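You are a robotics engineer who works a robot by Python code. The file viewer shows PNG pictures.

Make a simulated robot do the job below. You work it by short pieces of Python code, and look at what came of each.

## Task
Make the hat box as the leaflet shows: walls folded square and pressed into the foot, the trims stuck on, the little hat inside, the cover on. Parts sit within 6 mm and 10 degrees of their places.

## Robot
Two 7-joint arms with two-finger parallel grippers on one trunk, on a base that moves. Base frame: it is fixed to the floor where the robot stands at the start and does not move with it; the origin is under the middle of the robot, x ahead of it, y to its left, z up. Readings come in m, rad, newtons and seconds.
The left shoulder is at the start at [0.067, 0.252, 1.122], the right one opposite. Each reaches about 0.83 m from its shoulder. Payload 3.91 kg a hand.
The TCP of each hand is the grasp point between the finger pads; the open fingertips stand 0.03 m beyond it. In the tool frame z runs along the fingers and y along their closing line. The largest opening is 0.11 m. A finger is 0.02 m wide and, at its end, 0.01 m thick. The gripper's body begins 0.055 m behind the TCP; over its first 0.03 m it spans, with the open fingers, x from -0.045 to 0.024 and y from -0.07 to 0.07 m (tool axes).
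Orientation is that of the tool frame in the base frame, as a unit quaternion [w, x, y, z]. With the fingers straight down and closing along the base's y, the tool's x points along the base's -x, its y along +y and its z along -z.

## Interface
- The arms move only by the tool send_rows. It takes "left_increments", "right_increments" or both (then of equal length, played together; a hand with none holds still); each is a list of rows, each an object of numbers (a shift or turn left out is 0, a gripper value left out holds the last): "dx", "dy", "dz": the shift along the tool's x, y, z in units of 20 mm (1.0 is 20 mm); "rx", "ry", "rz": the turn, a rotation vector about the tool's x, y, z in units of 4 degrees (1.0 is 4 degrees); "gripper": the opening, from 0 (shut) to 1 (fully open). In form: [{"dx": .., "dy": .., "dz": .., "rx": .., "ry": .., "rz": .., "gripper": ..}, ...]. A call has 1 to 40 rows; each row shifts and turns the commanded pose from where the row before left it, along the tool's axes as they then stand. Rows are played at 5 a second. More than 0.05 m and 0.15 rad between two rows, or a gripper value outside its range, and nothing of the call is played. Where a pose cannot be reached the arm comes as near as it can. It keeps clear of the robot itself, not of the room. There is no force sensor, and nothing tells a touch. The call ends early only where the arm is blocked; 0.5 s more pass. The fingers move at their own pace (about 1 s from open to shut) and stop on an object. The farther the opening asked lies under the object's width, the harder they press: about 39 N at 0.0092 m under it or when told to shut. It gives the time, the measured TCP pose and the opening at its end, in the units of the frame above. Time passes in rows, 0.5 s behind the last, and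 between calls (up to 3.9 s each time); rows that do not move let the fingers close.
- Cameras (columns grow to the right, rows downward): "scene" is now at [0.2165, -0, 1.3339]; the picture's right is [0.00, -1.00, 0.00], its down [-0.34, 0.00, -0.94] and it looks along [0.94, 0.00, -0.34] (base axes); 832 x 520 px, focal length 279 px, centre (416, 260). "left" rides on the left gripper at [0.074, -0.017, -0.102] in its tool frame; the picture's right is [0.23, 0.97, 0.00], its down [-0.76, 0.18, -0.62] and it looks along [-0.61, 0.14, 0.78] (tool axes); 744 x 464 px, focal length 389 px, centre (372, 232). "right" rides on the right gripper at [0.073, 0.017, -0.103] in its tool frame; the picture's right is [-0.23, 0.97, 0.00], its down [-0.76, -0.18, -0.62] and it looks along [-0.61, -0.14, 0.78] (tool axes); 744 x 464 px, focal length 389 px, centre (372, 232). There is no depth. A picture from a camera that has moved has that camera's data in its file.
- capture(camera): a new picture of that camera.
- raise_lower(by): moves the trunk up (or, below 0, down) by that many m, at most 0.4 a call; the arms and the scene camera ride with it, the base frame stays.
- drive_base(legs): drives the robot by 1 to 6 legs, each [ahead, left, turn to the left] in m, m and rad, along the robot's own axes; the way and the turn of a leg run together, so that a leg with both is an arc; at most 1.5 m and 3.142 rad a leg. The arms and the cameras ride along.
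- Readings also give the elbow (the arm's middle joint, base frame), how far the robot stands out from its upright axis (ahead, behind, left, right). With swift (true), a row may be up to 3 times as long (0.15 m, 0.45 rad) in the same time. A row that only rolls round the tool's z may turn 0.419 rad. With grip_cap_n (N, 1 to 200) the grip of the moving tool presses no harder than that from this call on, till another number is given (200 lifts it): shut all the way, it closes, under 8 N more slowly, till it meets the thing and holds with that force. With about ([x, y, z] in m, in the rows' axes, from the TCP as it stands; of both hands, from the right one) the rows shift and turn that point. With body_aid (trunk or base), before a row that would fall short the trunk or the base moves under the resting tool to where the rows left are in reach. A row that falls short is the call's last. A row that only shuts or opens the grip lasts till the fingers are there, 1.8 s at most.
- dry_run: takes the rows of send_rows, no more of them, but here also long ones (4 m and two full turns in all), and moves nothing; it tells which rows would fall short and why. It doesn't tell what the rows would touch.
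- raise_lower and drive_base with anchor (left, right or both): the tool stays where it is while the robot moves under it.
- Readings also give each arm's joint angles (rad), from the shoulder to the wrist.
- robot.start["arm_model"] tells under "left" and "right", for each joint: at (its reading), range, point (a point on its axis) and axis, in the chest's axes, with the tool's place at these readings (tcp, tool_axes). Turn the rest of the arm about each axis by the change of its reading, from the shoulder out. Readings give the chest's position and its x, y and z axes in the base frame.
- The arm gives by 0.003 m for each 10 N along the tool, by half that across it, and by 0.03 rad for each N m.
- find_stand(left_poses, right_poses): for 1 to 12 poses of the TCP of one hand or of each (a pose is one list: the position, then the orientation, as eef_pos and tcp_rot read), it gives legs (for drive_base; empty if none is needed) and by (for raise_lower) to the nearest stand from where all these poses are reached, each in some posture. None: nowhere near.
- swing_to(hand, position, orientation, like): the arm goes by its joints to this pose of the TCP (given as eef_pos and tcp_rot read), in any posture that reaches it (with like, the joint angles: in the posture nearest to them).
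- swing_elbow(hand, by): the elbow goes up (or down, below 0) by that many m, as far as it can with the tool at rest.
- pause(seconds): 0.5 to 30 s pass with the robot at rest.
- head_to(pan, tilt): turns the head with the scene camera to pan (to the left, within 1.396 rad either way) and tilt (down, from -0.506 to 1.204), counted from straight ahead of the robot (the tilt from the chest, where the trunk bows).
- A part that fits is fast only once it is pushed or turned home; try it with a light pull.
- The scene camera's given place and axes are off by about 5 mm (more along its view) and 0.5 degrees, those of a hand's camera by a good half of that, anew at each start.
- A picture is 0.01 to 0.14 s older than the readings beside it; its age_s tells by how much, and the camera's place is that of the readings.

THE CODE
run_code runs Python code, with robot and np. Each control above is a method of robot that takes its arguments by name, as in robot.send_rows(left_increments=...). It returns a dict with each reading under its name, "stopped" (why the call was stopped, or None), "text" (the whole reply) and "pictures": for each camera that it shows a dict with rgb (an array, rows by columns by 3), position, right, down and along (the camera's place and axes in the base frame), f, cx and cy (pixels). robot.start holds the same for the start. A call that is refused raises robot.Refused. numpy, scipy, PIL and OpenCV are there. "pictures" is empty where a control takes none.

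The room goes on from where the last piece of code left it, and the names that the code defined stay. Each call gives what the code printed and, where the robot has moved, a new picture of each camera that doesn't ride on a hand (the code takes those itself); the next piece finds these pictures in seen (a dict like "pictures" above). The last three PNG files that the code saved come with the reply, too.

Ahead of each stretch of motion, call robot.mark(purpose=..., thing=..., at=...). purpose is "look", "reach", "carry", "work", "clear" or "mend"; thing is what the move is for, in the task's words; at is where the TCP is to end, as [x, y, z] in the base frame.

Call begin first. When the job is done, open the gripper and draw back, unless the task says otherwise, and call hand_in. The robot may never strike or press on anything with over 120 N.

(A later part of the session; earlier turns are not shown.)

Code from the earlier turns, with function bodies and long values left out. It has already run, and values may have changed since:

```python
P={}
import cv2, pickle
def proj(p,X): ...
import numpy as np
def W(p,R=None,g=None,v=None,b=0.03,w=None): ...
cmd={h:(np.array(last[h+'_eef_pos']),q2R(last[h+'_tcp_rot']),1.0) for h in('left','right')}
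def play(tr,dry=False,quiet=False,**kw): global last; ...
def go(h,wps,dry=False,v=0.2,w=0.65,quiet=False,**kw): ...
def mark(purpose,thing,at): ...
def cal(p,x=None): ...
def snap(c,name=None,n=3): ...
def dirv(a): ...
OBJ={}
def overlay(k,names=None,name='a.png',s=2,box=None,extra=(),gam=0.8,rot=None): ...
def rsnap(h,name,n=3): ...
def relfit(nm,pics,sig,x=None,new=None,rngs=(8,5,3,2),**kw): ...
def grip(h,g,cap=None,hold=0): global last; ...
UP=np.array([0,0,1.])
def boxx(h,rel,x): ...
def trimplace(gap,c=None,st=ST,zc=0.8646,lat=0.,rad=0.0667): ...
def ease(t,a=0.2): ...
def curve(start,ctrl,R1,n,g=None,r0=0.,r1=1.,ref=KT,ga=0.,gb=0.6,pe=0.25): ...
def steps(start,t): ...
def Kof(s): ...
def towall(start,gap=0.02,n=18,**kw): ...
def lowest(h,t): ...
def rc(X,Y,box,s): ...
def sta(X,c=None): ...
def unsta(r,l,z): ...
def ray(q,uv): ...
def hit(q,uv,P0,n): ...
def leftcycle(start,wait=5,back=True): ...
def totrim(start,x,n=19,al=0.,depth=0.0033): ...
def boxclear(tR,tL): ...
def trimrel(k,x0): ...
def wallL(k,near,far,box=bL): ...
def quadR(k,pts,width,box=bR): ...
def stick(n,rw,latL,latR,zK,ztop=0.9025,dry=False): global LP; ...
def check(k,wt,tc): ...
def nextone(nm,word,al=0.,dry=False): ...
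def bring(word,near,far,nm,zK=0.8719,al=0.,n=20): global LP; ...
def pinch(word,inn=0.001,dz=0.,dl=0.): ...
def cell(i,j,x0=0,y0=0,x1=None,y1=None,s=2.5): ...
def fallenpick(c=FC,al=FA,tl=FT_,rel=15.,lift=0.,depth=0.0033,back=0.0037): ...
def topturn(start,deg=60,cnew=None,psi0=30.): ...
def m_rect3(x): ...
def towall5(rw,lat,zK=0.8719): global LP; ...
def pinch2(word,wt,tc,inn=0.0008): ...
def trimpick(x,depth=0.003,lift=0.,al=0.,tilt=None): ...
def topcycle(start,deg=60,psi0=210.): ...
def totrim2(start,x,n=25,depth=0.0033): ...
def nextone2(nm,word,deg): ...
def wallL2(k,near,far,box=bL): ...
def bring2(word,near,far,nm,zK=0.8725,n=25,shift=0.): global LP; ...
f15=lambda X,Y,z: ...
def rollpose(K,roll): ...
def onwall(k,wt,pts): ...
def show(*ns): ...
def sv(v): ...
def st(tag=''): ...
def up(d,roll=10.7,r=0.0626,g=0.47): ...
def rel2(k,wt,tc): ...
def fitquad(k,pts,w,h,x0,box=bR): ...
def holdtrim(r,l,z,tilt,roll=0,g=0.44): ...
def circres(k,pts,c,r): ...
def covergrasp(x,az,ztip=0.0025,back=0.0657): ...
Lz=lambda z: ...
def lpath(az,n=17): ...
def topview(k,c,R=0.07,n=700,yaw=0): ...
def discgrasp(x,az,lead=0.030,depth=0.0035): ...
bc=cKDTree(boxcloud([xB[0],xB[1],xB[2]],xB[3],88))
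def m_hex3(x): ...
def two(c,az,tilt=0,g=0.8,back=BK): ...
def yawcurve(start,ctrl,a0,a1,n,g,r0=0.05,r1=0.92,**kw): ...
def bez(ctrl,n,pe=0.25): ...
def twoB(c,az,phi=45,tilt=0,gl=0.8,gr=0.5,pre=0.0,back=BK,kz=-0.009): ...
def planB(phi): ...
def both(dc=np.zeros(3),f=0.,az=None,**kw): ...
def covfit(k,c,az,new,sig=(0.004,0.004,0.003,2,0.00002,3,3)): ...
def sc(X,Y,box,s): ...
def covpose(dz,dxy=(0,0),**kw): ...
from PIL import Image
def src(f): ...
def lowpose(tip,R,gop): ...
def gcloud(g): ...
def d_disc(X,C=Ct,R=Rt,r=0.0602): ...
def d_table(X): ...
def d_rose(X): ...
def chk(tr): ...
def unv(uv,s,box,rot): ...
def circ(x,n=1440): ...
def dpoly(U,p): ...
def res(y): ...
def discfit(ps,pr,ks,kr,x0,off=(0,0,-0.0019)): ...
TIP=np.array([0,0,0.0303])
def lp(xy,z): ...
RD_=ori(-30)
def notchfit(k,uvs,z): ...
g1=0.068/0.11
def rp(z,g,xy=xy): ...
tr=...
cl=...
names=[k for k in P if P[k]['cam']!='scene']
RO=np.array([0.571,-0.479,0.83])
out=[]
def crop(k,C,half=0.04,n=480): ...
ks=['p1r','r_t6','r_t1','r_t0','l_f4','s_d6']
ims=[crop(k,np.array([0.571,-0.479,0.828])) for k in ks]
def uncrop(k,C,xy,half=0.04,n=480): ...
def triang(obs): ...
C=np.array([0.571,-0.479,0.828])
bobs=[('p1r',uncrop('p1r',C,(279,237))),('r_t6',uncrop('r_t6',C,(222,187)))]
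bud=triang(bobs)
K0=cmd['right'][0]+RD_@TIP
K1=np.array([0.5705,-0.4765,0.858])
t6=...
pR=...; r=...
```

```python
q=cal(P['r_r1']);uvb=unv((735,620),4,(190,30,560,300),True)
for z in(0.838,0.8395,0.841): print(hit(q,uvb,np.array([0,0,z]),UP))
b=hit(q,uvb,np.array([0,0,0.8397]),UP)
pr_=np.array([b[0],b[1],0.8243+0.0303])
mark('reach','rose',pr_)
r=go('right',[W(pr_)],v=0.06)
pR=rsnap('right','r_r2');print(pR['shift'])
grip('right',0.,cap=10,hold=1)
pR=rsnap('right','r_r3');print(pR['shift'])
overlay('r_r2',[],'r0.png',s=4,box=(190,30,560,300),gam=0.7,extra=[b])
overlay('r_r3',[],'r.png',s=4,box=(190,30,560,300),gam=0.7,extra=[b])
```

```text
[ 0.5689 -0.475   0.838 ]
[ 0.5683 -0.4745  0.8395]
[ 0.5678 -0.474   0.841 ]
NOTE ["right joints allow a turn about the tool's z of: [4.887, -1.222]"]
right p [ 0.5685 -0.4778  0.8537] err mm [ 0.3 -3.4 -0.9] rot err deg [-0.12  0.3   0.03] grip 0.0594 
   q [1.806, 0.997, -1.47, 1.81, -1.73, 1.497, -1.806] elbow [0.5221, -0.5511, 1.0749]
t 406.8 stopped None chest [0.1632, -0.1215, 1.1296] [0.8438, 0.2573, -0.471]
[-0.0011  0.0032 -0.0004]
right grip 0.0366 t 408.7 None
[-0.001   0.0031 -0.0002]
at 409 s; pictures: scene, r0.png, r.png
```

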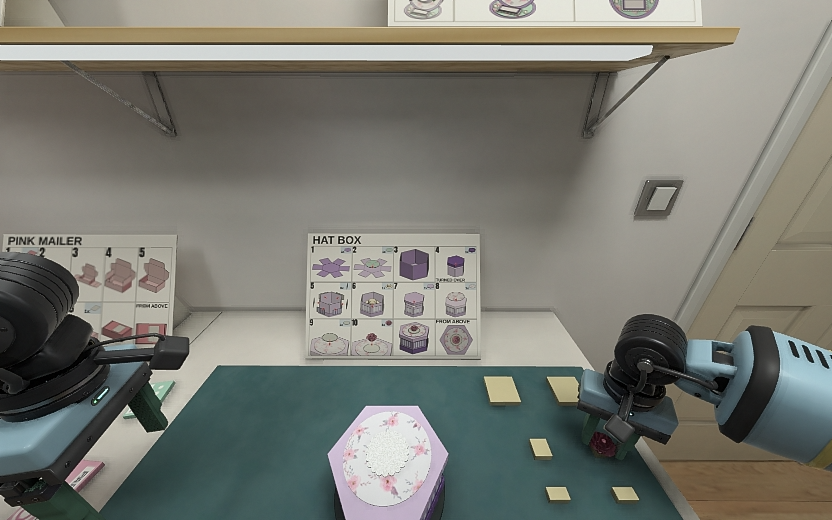

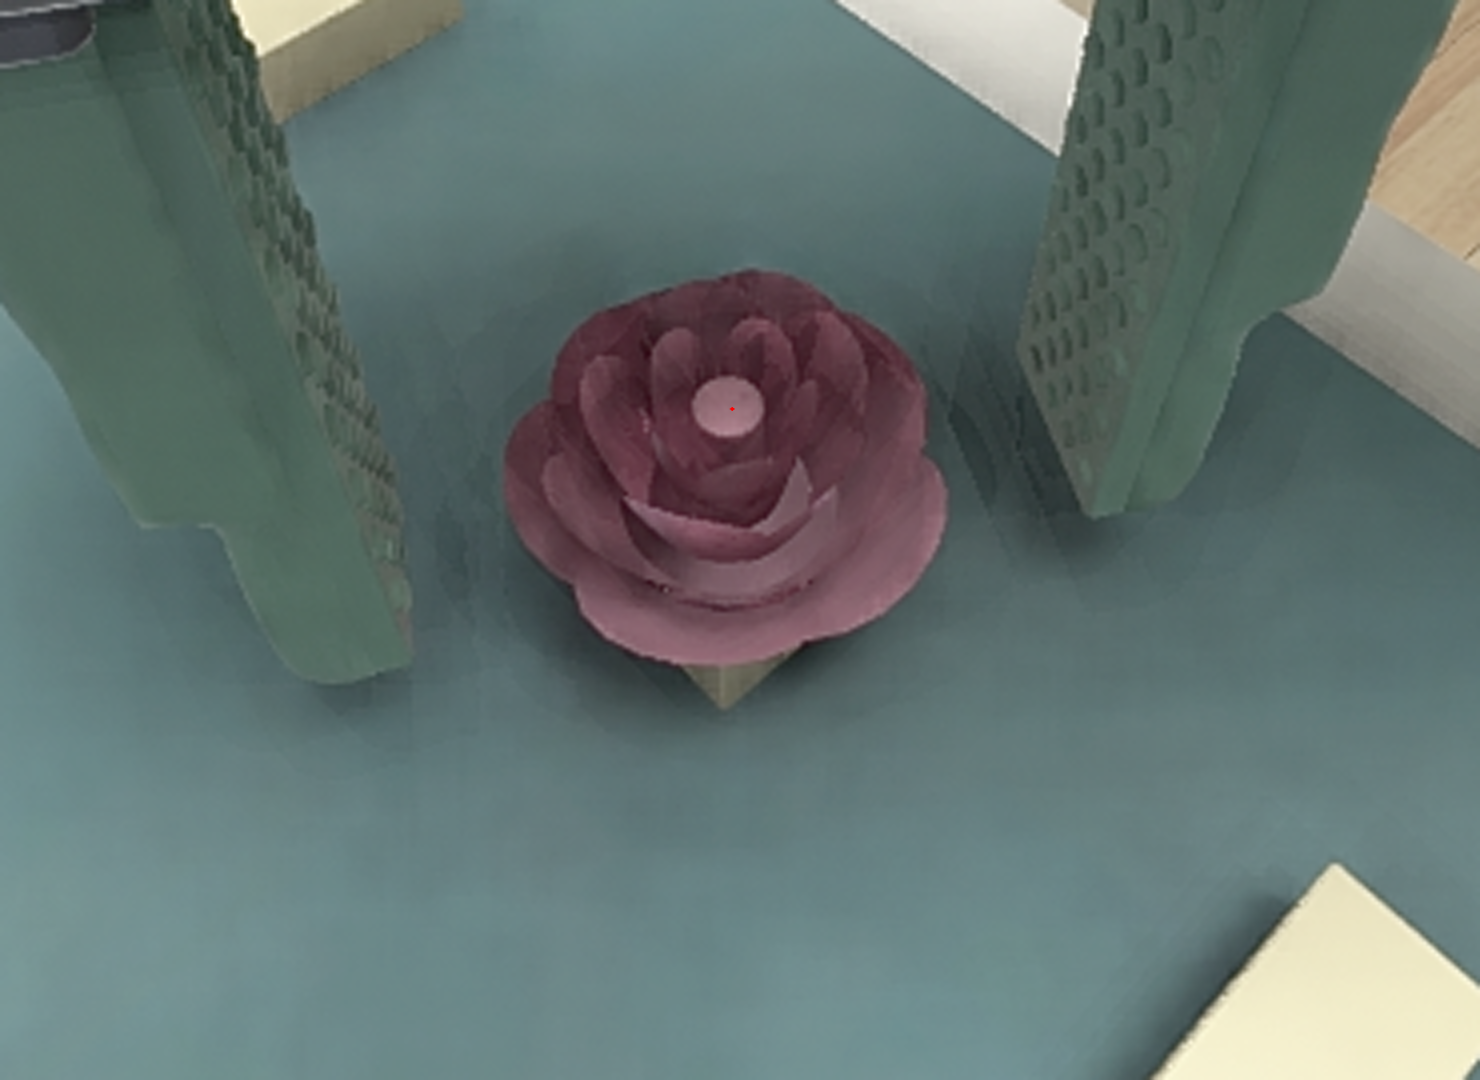

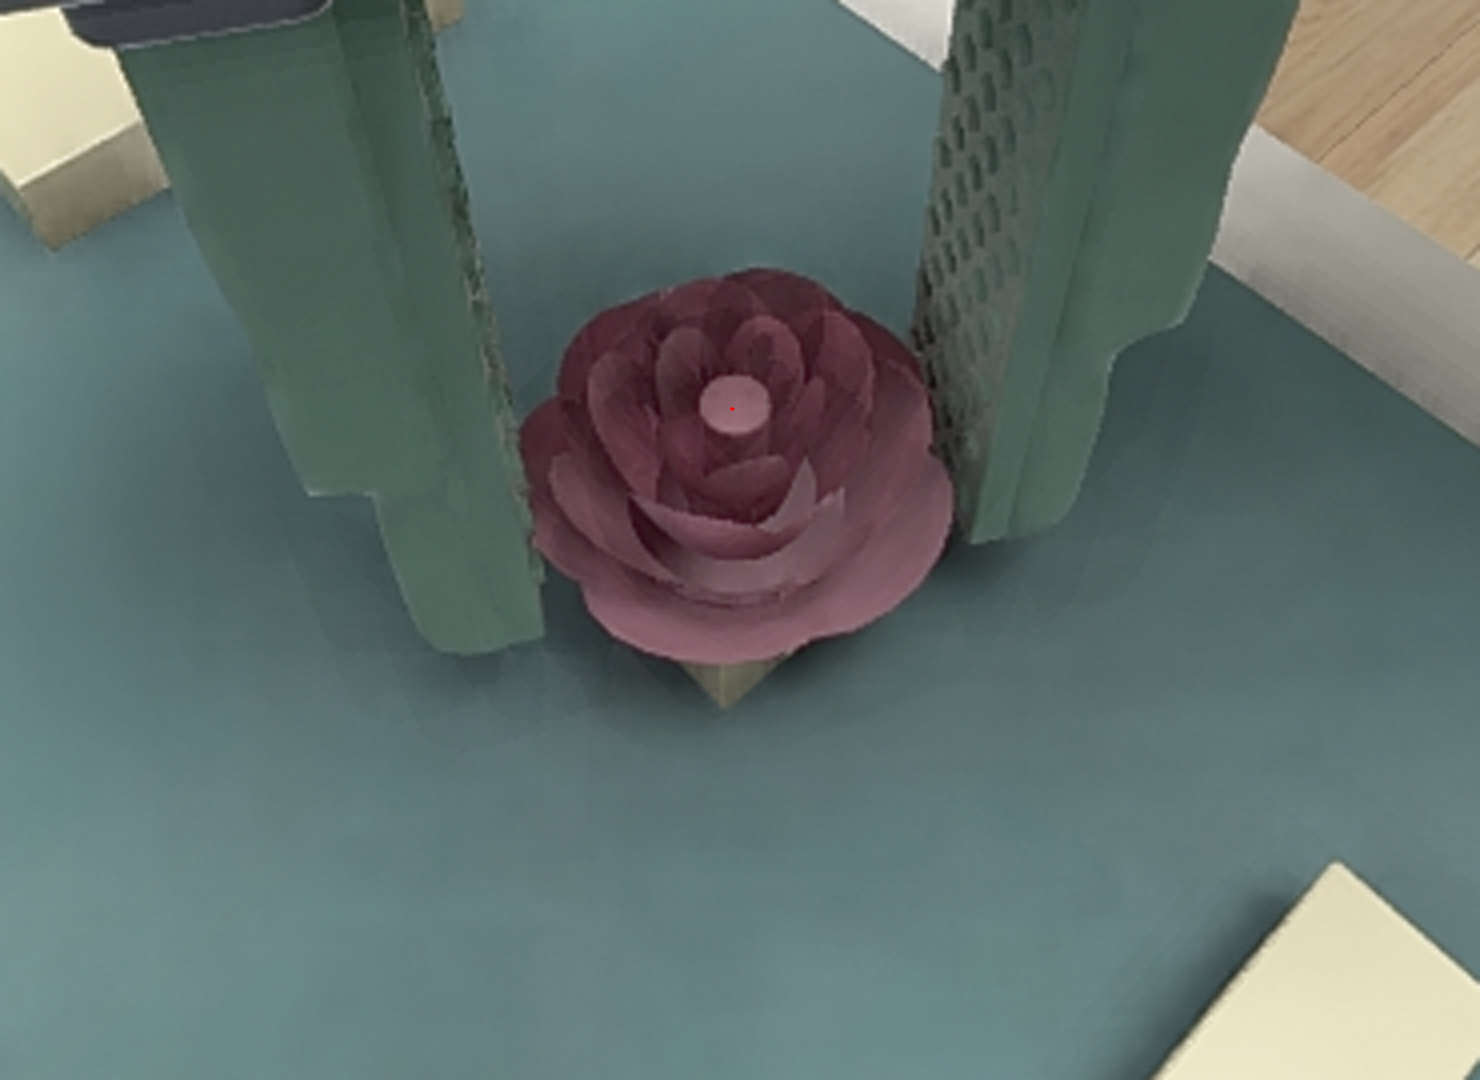

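```python
K0=cmd['right'][0]+RD_@TIP;K1=np.array([0.5138,-0.1243,0.9096+0.003+0.012])
t7=curve(cmd['right'],[K0+[0,0,0.09],K0+[-0.02,0.14,0.17],K1+[0.005,-0.05,0.055],K1],RD_,15,g=0.,ref=TIP)
print([tuple((p+R@TIP).round(3)) for p,R,g in t7][5:]);print(steps(cmd['right'],t7))
r=play({'right':t7},dry=True)
if 'every row is in reach' in r['text'] and steps(cmd['right'],t7)[0]<0.049:
    mark('carry','rose',t7[-1][0]-0.012*UP)
    r=play({'right':t7})
    pR=rsnap('right','r_r4');print(pR['shift']);snap('scene','s_r4')
    xl=relfit('pink3',['r_r4'],[0.004,0.004,0.003,1e-5,0.5,0.5],x=[0.5149,-0.1241,0.9075,0.0602,0,0],new='pinkR',rngs=(8,5,3,2),pol=1,thr=8)
    cl=relfit('covR',['r_r4'],[0.003,0.003,0.003,1,0.00002,0.5,0.5],x=np.r_[xl[0]-0.0018,xl[1]-0.0003,0.907,0,0.0718,0,0],new='covR',fn=m_hex3,pol=0,thr=6,rngs=(5,3,2))
    OBJ['doR']['x']=np.array([cl[0]+0.001,cl[1]+0.0005,cl[2]+0.003,0.030])
    overlay('r_r4',['doR','pinkR'],'r.png',s=4,box=(190,30,560,300),gam=1.2,extra=[b-pr_+cmd['right'][0]])
```

```text
[(np.float64(0.554), np.float64(-0.381), np.float64(0.936)), (np.float64(0.548), np.float64(-0.344), np.float64(0.95)), (np.float64(0.542), np.float64(-0.305), np.float64(0.96)), (np.float64(0.535), np.float64(-0.265), np.float64(0.964)), (np.float64(0.529), np.float64(-0.227), np.float64(0.964)), (np.float64(0.523), np.float64(-0.191), np.float64(0.958)), (np.float64(0.519), np.float64(-0.16), np.float64(0.949)), (np.float64(0.516), np.float64(-0.14), np.float64(0.938)), (np.float64(0.514), np.float64(-0.129), np.float64(0.929)), (np.float64(0.514), np.float64(-0.124), np.float64(0.925))]
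(np.float64(0.0408), 0.0)
15 rows; dry: every row is in reach
NOTE ["right joints allow a turn about the tool's z of: [4.014, -1.92]"]
right p [ 0.5151 -0.1277  0.9529] err mm [ 1.3 -3.4 -2. ] rot err deg [-0.22  0.35  0.03] grip 0.0366 
   q [2.004, 0.133, -1.456, 1.662, -1.609, 1.686, -1.094] elbow [0.5741, -0.2758, 1.1107]
t 412.0 stopped None chest [0.162, -0.1217, 1.1336] [0.8455, 0.2578, -0.4677]
[-0.002   0.0028  0.0021]
pinkR [ 0.5149 -0.1239  0.9067  0.0602 -0.0314  0.0647] r_r4:35/0.12
covR [ 0.513  -0.1242  0.9064  0.0526  0.0718  0.0274  0.0735] r_r4:40/0.05
at 412 s; pictures: scene, r.png
```

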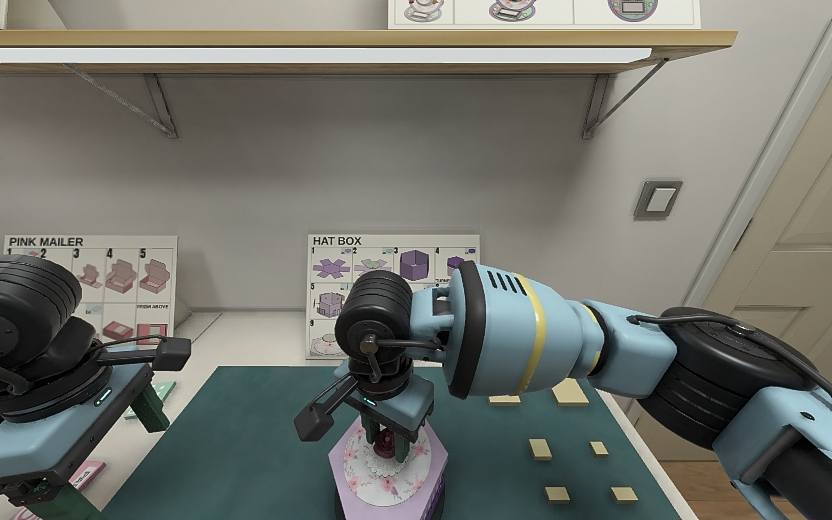

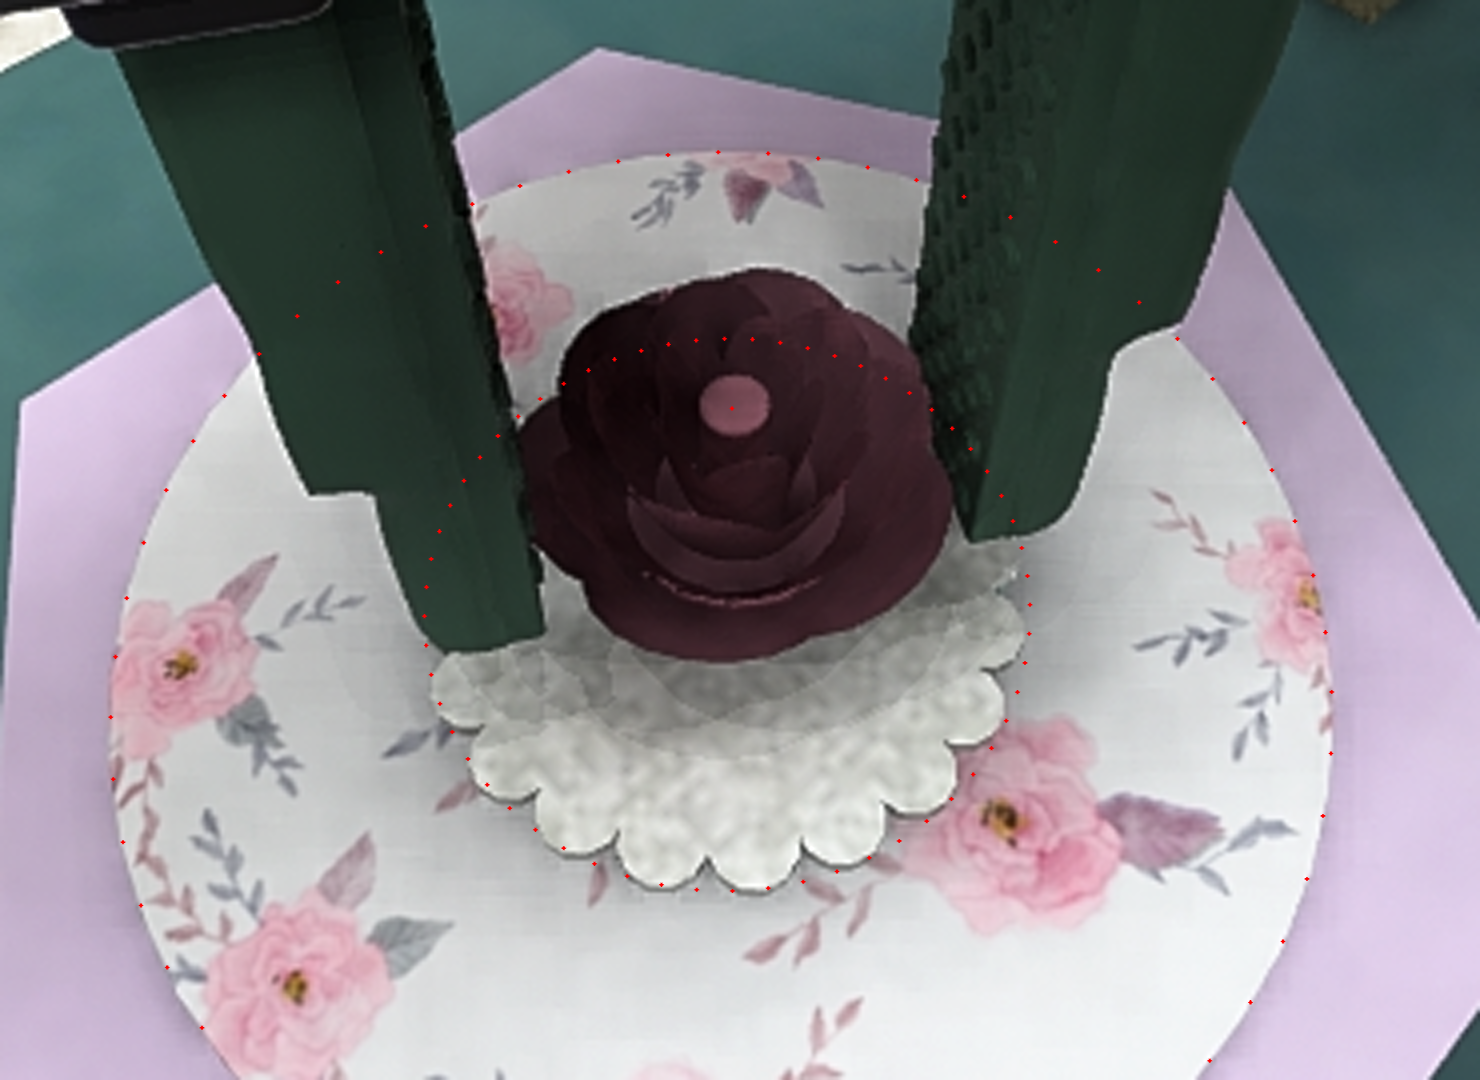

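```python
xy=np.array([0.5139,-0.1239])
tr=[rp(z,0.,xy) for z in[0.9225,0.919,0.9158,0.9135,0.9118,0.9103,0.9090]+[0.9090]*5]
mark('carry','rose',tr[-1][0])
r=play({'right':tr})
pR=rsnap('right','r_r5');print(pR['shift']);snap('scene','s_r5')
cl=relfit('covR',['r_r5'],[0.003,0.003,0.003,1,0.00002,0.5,0.5],x=np.r_[0.513,-0.1242,0.9035,0,0.0718,0,0],new='covR',fn=m_hex3,pol=0,thr=6,rngs=(5,3,2))
OBJ['doR']['x']=np.array([cl[0]+0.001,cl[1]+0.0005,cl[2]+0.003,0.030])
overlay('r_r5',['doR'],'r.png',s=4,box=(190,30,560,300),gam=1.0,extra=[b-pr_+cmd['right'][0]])
```

```text
NOTE ["right joints allow a turn about the tool's z of: [4.189, -1.92]"]
right p [ 0.5144 -0.1262  0.9411] err mm [ 0.5 -2.3  1.8] rot err deg [0.   0.   0.03] grip 0.0366 
   q [1.986, 0.133, -1.47, 1.663, -1.632, 1.667, -1.096] elbow [0.5755, -0.2703, 1.1033]
t 414.5 stopped None chest [0.1615, -0.1221, 1.1336] [0.8457, 0.2579, -0.4672]
[-0.0014  0.0027 -0.0024]
covR [ 0.513  -0.1252  0.9029 -0.0126  0.0718  0.0043 -0.0532] r_r5:41/0.05
at 415 s; pictures: scene, r.png
```

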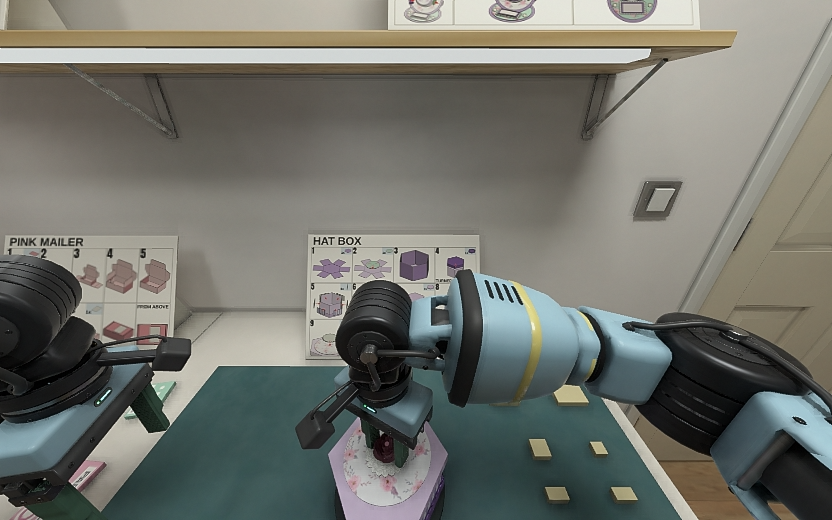

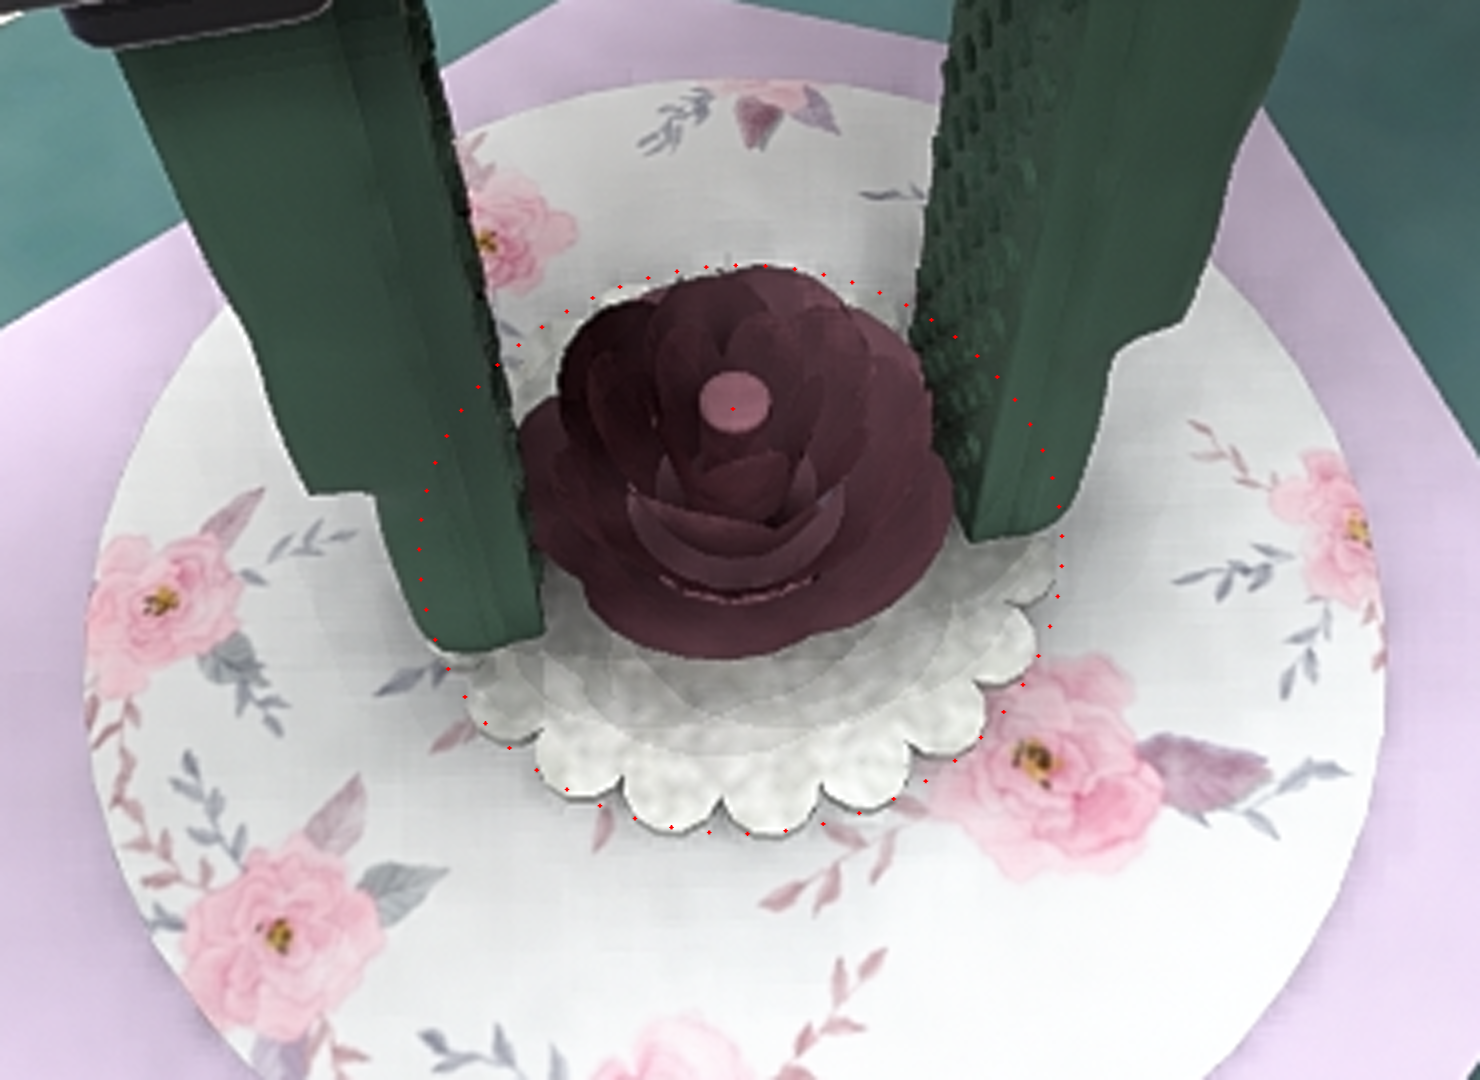

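```python
tr=[rp(z,0.,xy) for z in[0.9108,0.9126,0.9138,0.9147]]
mark('work','rose: light pull to try the bond',tr[-1][0])
r=play({'right':tr})
pR=rsnap('right','r_r6');print(pR['shift']);snap('scene','s_r6')
cl=relfit('covR',['r_r6'],[0.003,0.003,0.003,1,0.00002,0.5,0.5],x=np.r_[0.513,-0.1246,0.9075,0,0.0718,0,0],new='covR',fn=m_hex3,pol=0,thr=6,rngs=(5,3,2))
def flow(a,b,uv,h=22):
    A=cv2.cvtColor(P[a]['rgb'],cv2.COLOR_RGB2GRAY);B=cv2.cvtColor(P[b]['rgb'],cv2.COLOR_RGB2GRAY)
    A=cv2.normalize(A,None,0,255,cv2.NORM_MINMAX);B=cv2.normalize(B,None,0,255,cv2.NORM_MINMAX)
    u,v=int(uv[0]),int(uv[1]);T=cv2.resize(A[v-h:v+h,u-h:u+h],None,fx=4,fy=4,interpolation=cv2.INTER_CUBIC);S=cv2.resize(B[v-h-8:v+h+8,u-h-8:u+h+8],None,fx=4,fy=4,interpolation=cv2.INTER_CUBIC)
    m=cv2.matchTemplate(S,T,cv2.TM_CCOEFF_NORMED);j,i=np.unravel_index(m.argmax(),m.shape);return (i/4-8,j/4-8,round(float(m.max()),2))
for nm,a in[('bud',(735,402)),('doily',(720,800)),('disc flower',(275,935)),('disc flower2',(1100,790))]:
    print(nm,flow('r_r5','r_r6',unv(a,4,(190,30,560,300),True),12))
q=cal(P['r_r5'])
for nm,X_ in[('cover corner',np.array([0.513,-0.1252,0.9029])+0.0829*dirv(-150)),('cover corner2',np.array([0.513,-0.1252,0.9029])+0.0829*dirv(30)),('block',np.array([0.50,-0.378,0.816]))]:
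    print(nm,flow('r_r5','r_r6',proj(q,X_[None])[0],12))
overlay('r_r6',[],'r.png',s=2,gam=1.0)
```

```text
NOTE ["right joints allow a turn about the tool's z of: [4.014, -1.92]"]
right p [ 0.5143 -0.1254  0.9434] err mm [ 0.4 -1.5 -1.6] rot err deg [-0.12  0.3   0.14] grip 0.0366 
   q [1.99, 0.131, -1.468, 1.662, -1.627, 1.672, -1.096] elbow [0.5748, -0.2736, 1.1058]
t 415.6 stopped None chest [0.162, -0.1218, 1.1336] [0.8455, 0.2578, -0.4677]
[-0.0018  0.0031  0.0018]
covR [ 0.5128 -0.1252  0.9082 -0.0953  0.0718  0.0008  0.1768] r_r6:41/0.04
bud (np.float64(0.0), np.float64(0.0), 1.0)
doily (np.float64(0.0), np.float64(-0.25), 0.98)
disc flower (np.float64(-0.25), np.float64(-0.25), 0.99)
disc flower2 (np.float64(0.25), np.float64(-0.5), 0.99)
cover corner (np.float64(0.75), np.float64(-0.5), 1.0)
cover corner2 (np.float64(-0.25), np.float64(-0.5), 1.0)
block (np.float64(1.5), np.float64(-1.5), 0.99)
at 416 s; pictures: scene, r.png
```

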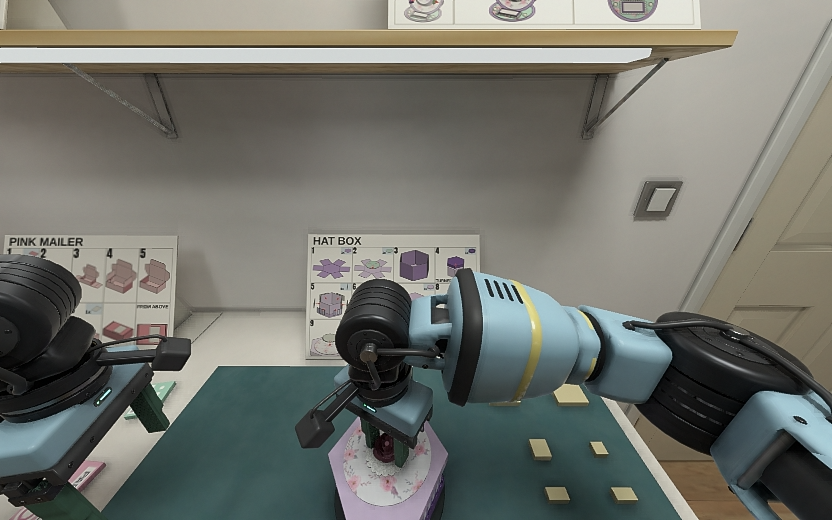

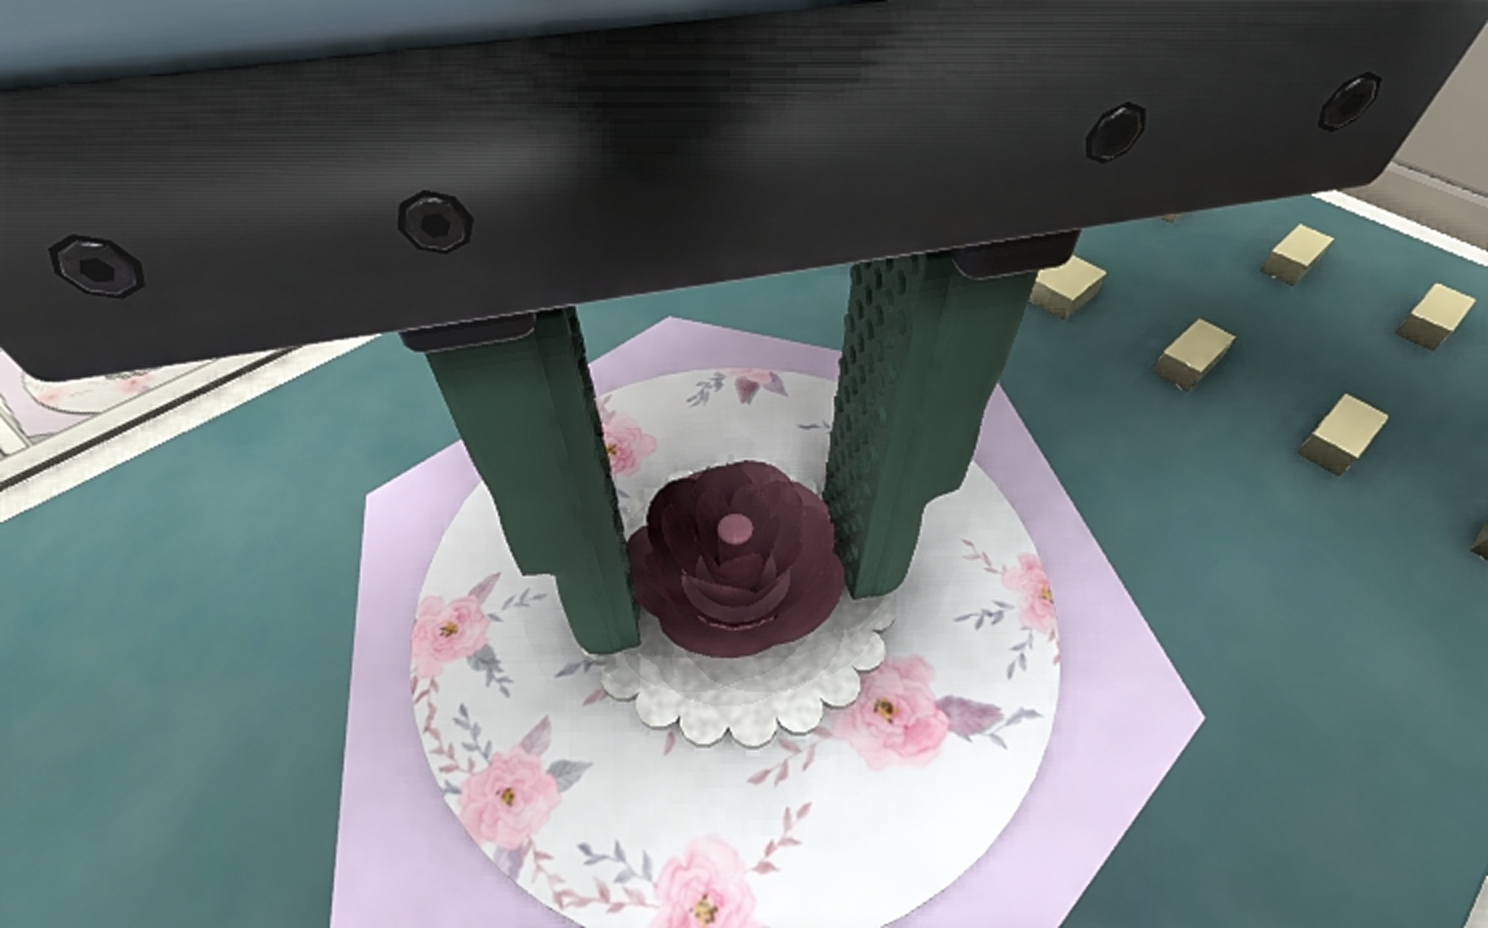

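```python
tr=[rp(z,0.,xy) for z in[0.9132,0.9115,0.9098,0.9085]+[0.9085]*3]
mark('work','cover: press home',tr[-1][0])
r=play({'right':tr})
pR=rsnap('right','r_r7');print(pR['shift'])
cl=relfit('covR',['r_r7'],[0.003,0.003,0.003,1,0.00002,0.5,0.5],x=np.r_[0.513,-0.1246,0.9025,0,0.0718,0,0],new='covR',fn=m_hex3,pol=0,thr=6,rngs=(5,3,2))
for nm,a in[('bud',(735,402)),('disc flower',(275,935))]:
    print(nm,flow('r_r5','r_r7',unv(a,4,(190,30,560,300),True),12))
print('block',flow('r_r5','r_r7',proj(cal(P['r_r5']),np.array([[0.50,-0.378,0.816]]))[0],12))
g2=0.062/0.11
t8=[rp(0.9102,0.,xy),rp(0.9118,0.,xy),rp(0.9122,g2,xy),rp(0.9124,g2,xy),rp(0.9130,g2,xy)]
K0=t8[-1][0]+RD_@TIP
t8+=curve(t8[-1],[K0+[0,0,0.085],K0+[-0.02,-0.13,0.09],np.array([0.46,-0.44,0.975])],RD_,14,g=0.8,ref=TIP,ga=0.3,gb=0.8)
print([tuple(float(v) for v in (p+R@TIP).round(3)) for p,R,g in t8][4:]);print(steps(cmd['right'],t8))
r=play({'right':t8},dry=True)
```

```text
NOTE ["right joints allow a turn about the tool's z of: [4.189, -1.92]"]
right p [ 0.514  -0.127   0.9404] err mm [ 0.1 -3.1  1.6] rot err deg [-0.06  0.15  0.03] grip 0.0366 
   q [1.984, 0.133, -1.47, 1.665, -1.632, 1.667, -1.094] elbow [0.575, -0.2731, 1.1039]
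t 417.1 stopped None chest [0.1615, -0.1221, 1.1337] [0.8457, 0.2579, -0.4671]
[-0.0018  0.0019 -0.0028]
covR [ 0.513  -0.1251  0.9026  0.0249  0.0718  0.0744 -0.0669] r_r7:41/0.05
bud (np.float64(0.0), np.float64(0.5), 0.99)
disc flower (np.float64(0.25), np.float64(0.0), 1.0)
block (np.float64(0.0), np.float64(0.75), 0.99)
[(0.514, -0.124, 0.913), (0.514, -0.124, 0.919), (0.514, -0.126, 0.93), (0.513, -0.132, 0.945), (0.511, -0.144, 0.96), (0.508, -0.162, 0.972), (0.504, -0.185, 0.981), (0.5, -0.212, 0.986), (0.494, -0.244, 0.99), (0.488, -0.28, 0.99), (0.481, -0.319, 0.989), (0.474, -0.362, 0.985), (0.467, -0.401, 0.981), (0.462, -0.427, 0.977), (0.46, -0.44, 0.975)]
(np.float64(0.0438), 0.0)
19 rows; dry: every row is in reach
at 417 s; pictures: scene
```

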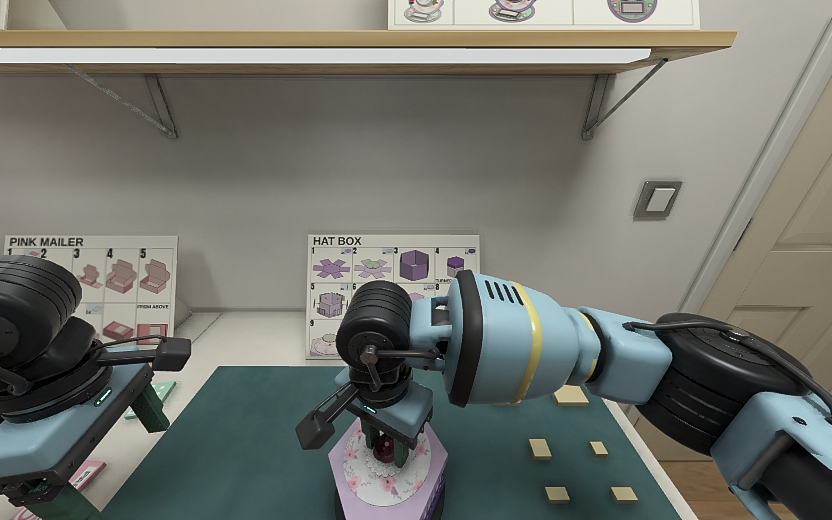

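```python
mark('clear','rose',t8[-1][0])
r=play({'right':t8},grip_cap_n=200)
snap('scene','s_z1');rsnap('right','r_z1');rsnap('left','l_z1')
cs=covfit('s_z1',np.array([0.5152,-0.1259,0.904]),120,'covS2',sig=(0.004,0.004,0.003,0.5,0.00002,2,2))
xs=relfit('pink3',['s_z1'],[0.004,0.004,0.003,1e-5,2,2],x=[0.5167,-0.1254,0.905,0.0602,0,0],new='pinkS',rngs=(3,2,2),pol=1,thr=8)
overlay('s_z1',[],'s.png',s=8,box=(305,380,485,520),gam=1.1)
a=np.hstack([P['l_z1']['rgb'][::-1,::-1],P['r_z1']['rgb'][::-1,::-1]]);Image.fromarray(a).save('h.png')
```

```text
NOTE ["right joints allow a turn about the tool's z of: [4.363, -1.396]"]
right p [ 0.4595 -0.4442  1.0033] err mm [-0.5 -4.2 -2. ] rot err deg [ 0.11 -0.05  0.26] grip 0.0875 
   q [2.028, 1.124, -1.283, 2.25, -1.415, 1.78, -1.485] elbow [0.4979, -0.5822, 1.1267]
t 421.5 stopped None chest [0.1644, -0.1222, 1.1317] [0.8443, 0.2575, -0.4699]
covS2 [ 0.5136 -0.1264  0.906  -0.0702  0.0718 -0.0825 -0.1105] s_z1:60/0.03
pinkS [ 0.5176 -0.1255  0.9029  0.0602 -0.1682  0.1266] s_z1:58/0.11
at 422 s; pictures: scene, s.png, h.png
```

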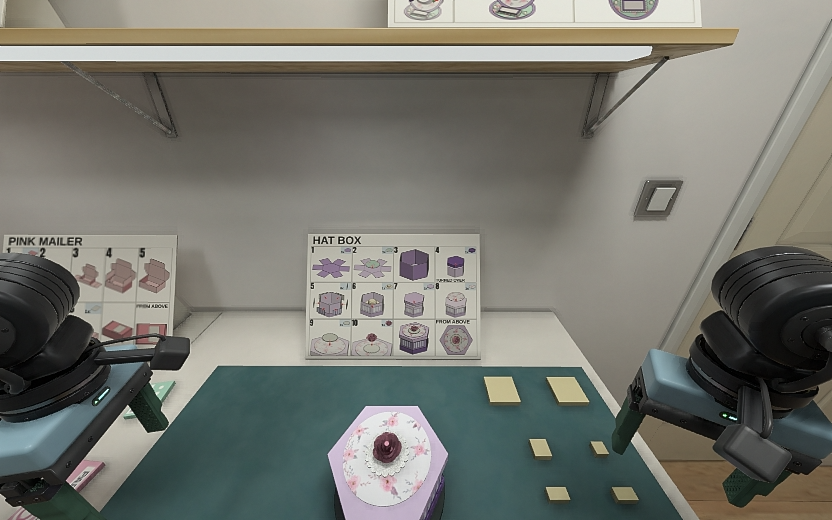

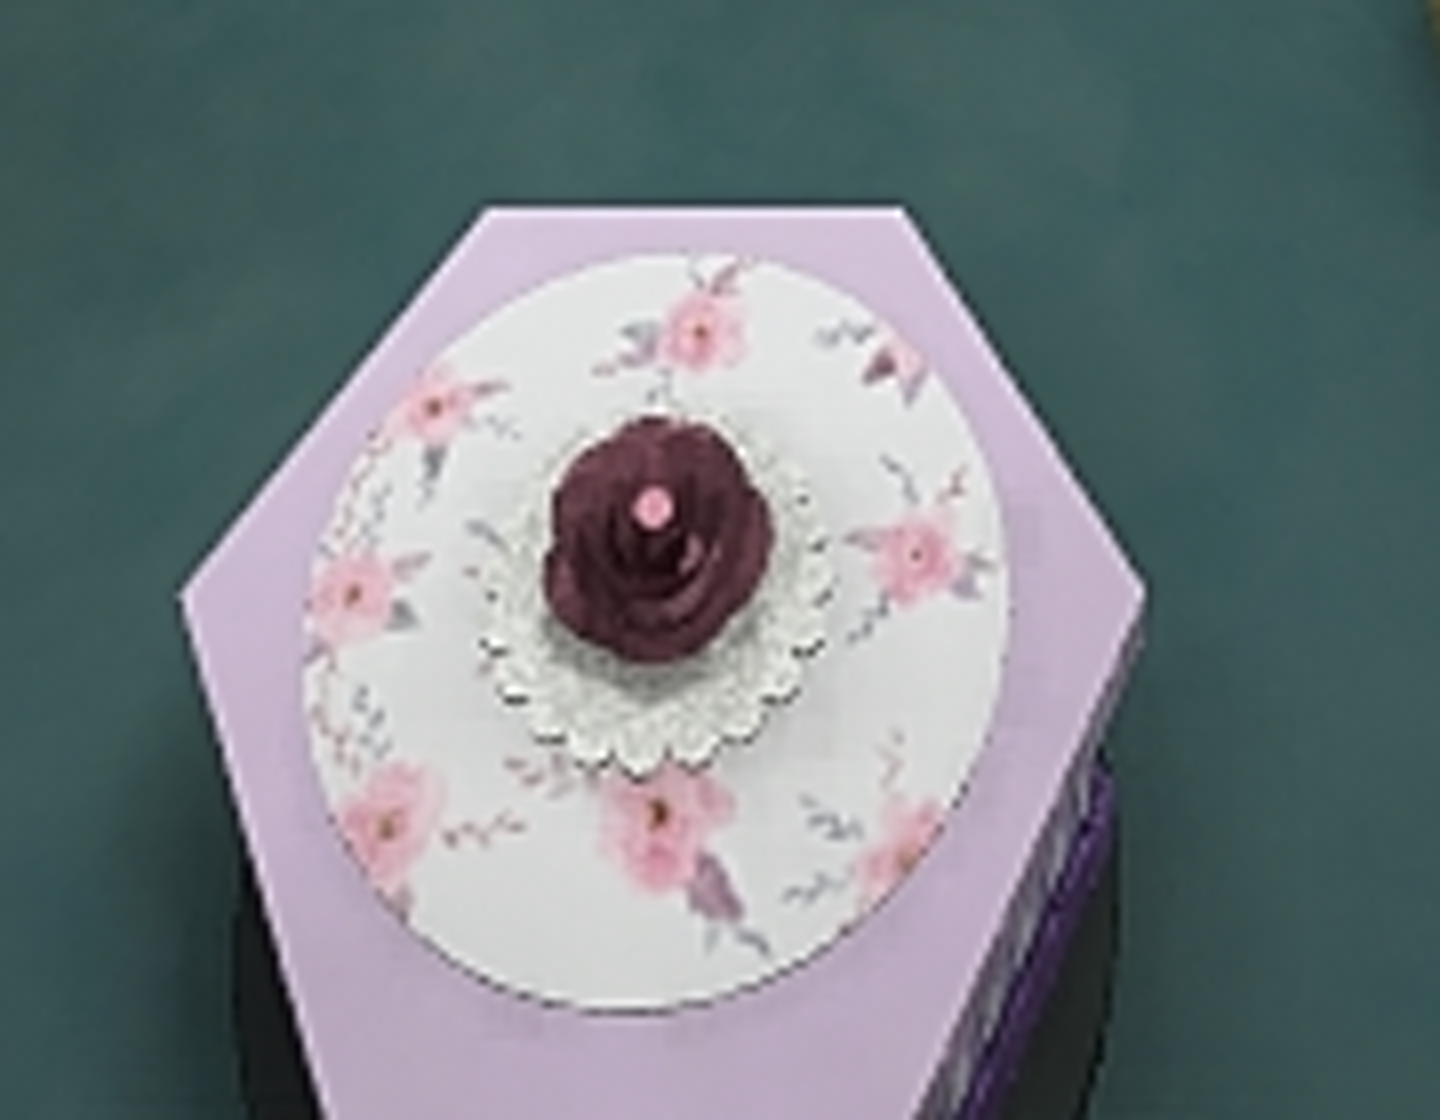

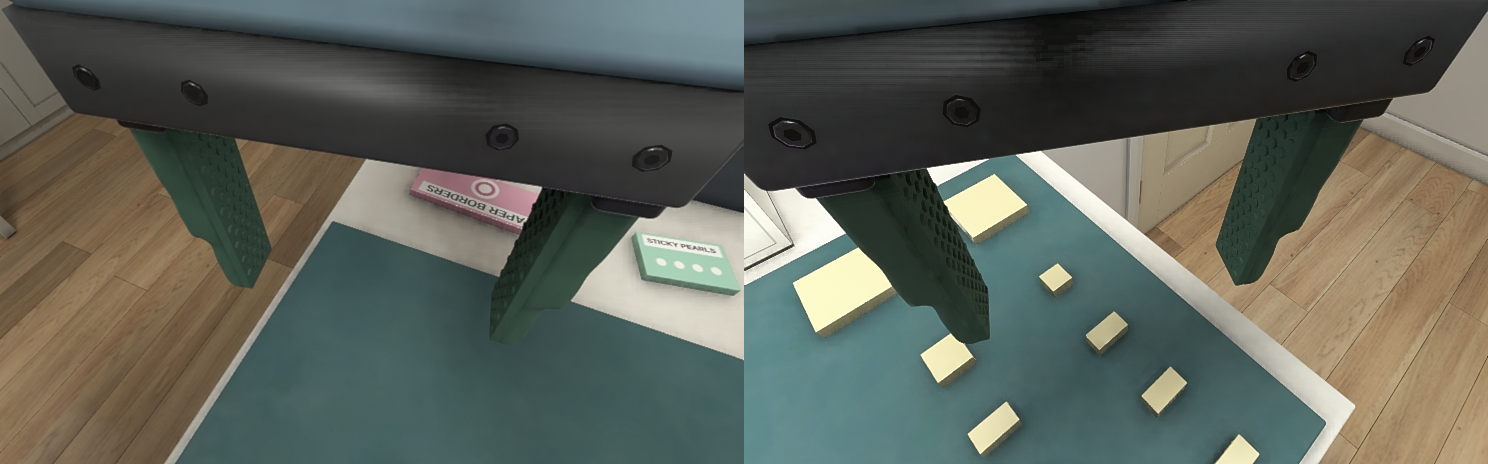

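```python
q=cal(P['s_z1'])
cs=covfit('s_z1',np.array([0.5152,-0.1259,0.904]),120,'covS2',sig=(0.004,0.004,0.00001,0.5,0.00002,2,2))
xs=relfit('pink3',['s_z1'],[0.004,0.004,0.00001,1e-5,2,2],x=[0.5167,-0.1254,0.9052,0.0602,0,0],new='pinkS',rngs=(3,2,2),pol=1,thr=8)
bz=hit(q,unv((654,508),8,(305,380,485,520),False),np.array([0,0,0.904+0.0027+0.0185]),UP)
print('rose - cover mm',((bz-cs[:3])*1e3).round(1),'disc - cover mm',((xs[:3]-cs[:3])*1e3).round(1))
c0=covfit('s_c0',np.array([0.5152,-0.1259,0.904]),120,'c0',sig=(0.004,0.004,0.003,0.5,0.00002,2,2))
c1=covfit('s_z1',np.array([0.5152,-0.1259,0.904]),120,'c1',sig=(0.004,0.004,0.003,0.5,0.00002,2,2))
overlay('s_z1',[],'s.png',s=5,box=(250,340,530,520),gam=0.55)
```

```text
covS2 [ 0.5142 -0.1262  0.904  -0.1295  0.0718 -0.081  -1.0973] s_z1:60/0.08
pinkS [ 0.5165 -0.1257  0.9052  0.0602 -0.1284  0.8234] s_z1:58/0.13
rose - cover mm [ 2.2  0.6 21.2] disc - cover mm [2.3 0.5 1.2]
c0 [ 0.514  -0.1261  0.9062  0.0118  0.0718 -0.0167  0.1183] s_c0:60/0.04
c1 [ 0.5136 -0.1264  0.906  -0.0702  0.0718 -0.0825 -0.1105] s_z1:60/0.03
at 422 s; pictures: s.png
```

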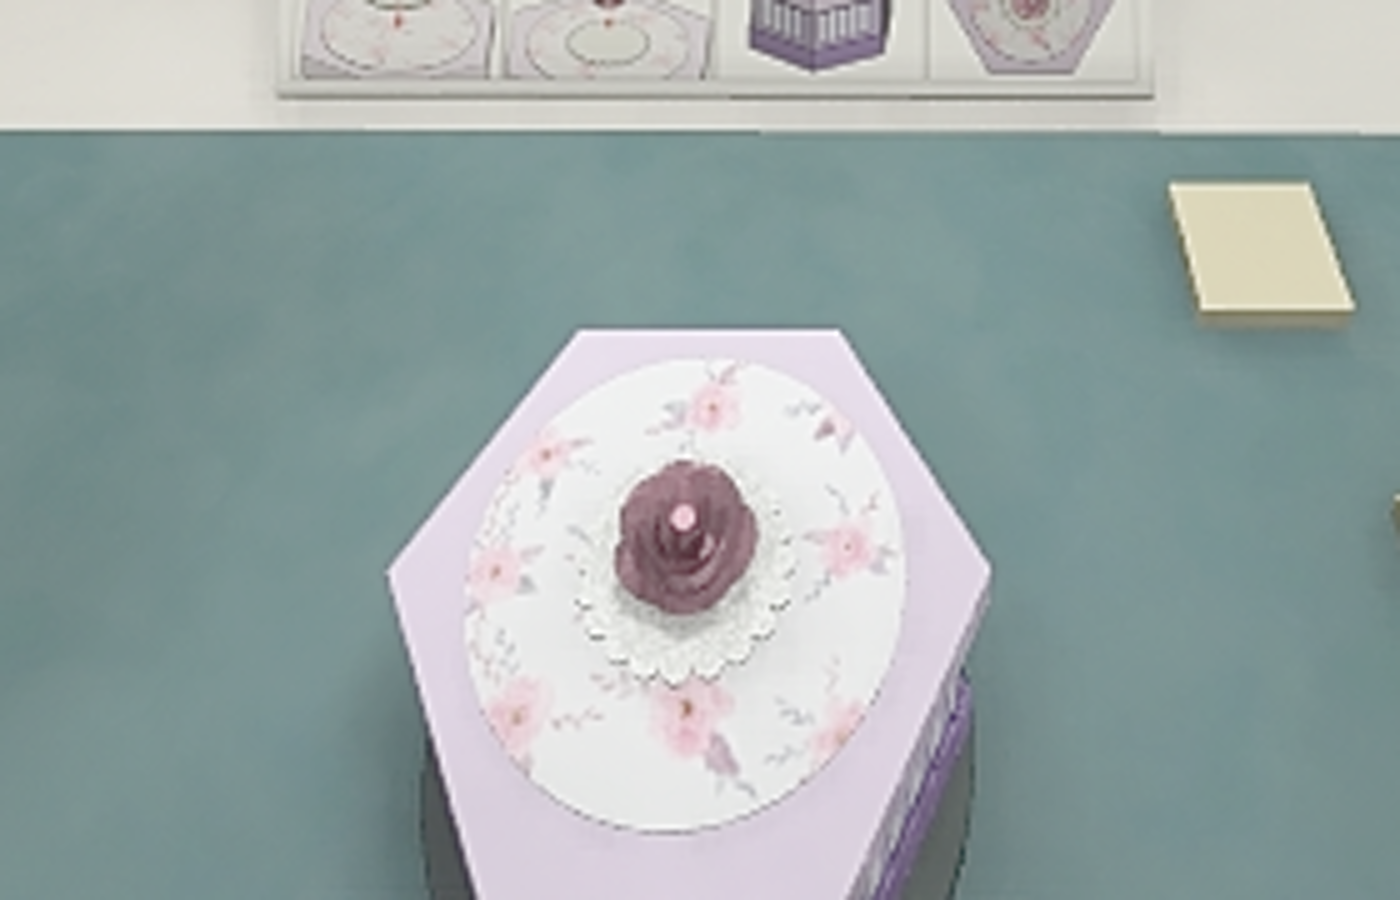

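Request:
hand_in()

```text
Handed in.
```

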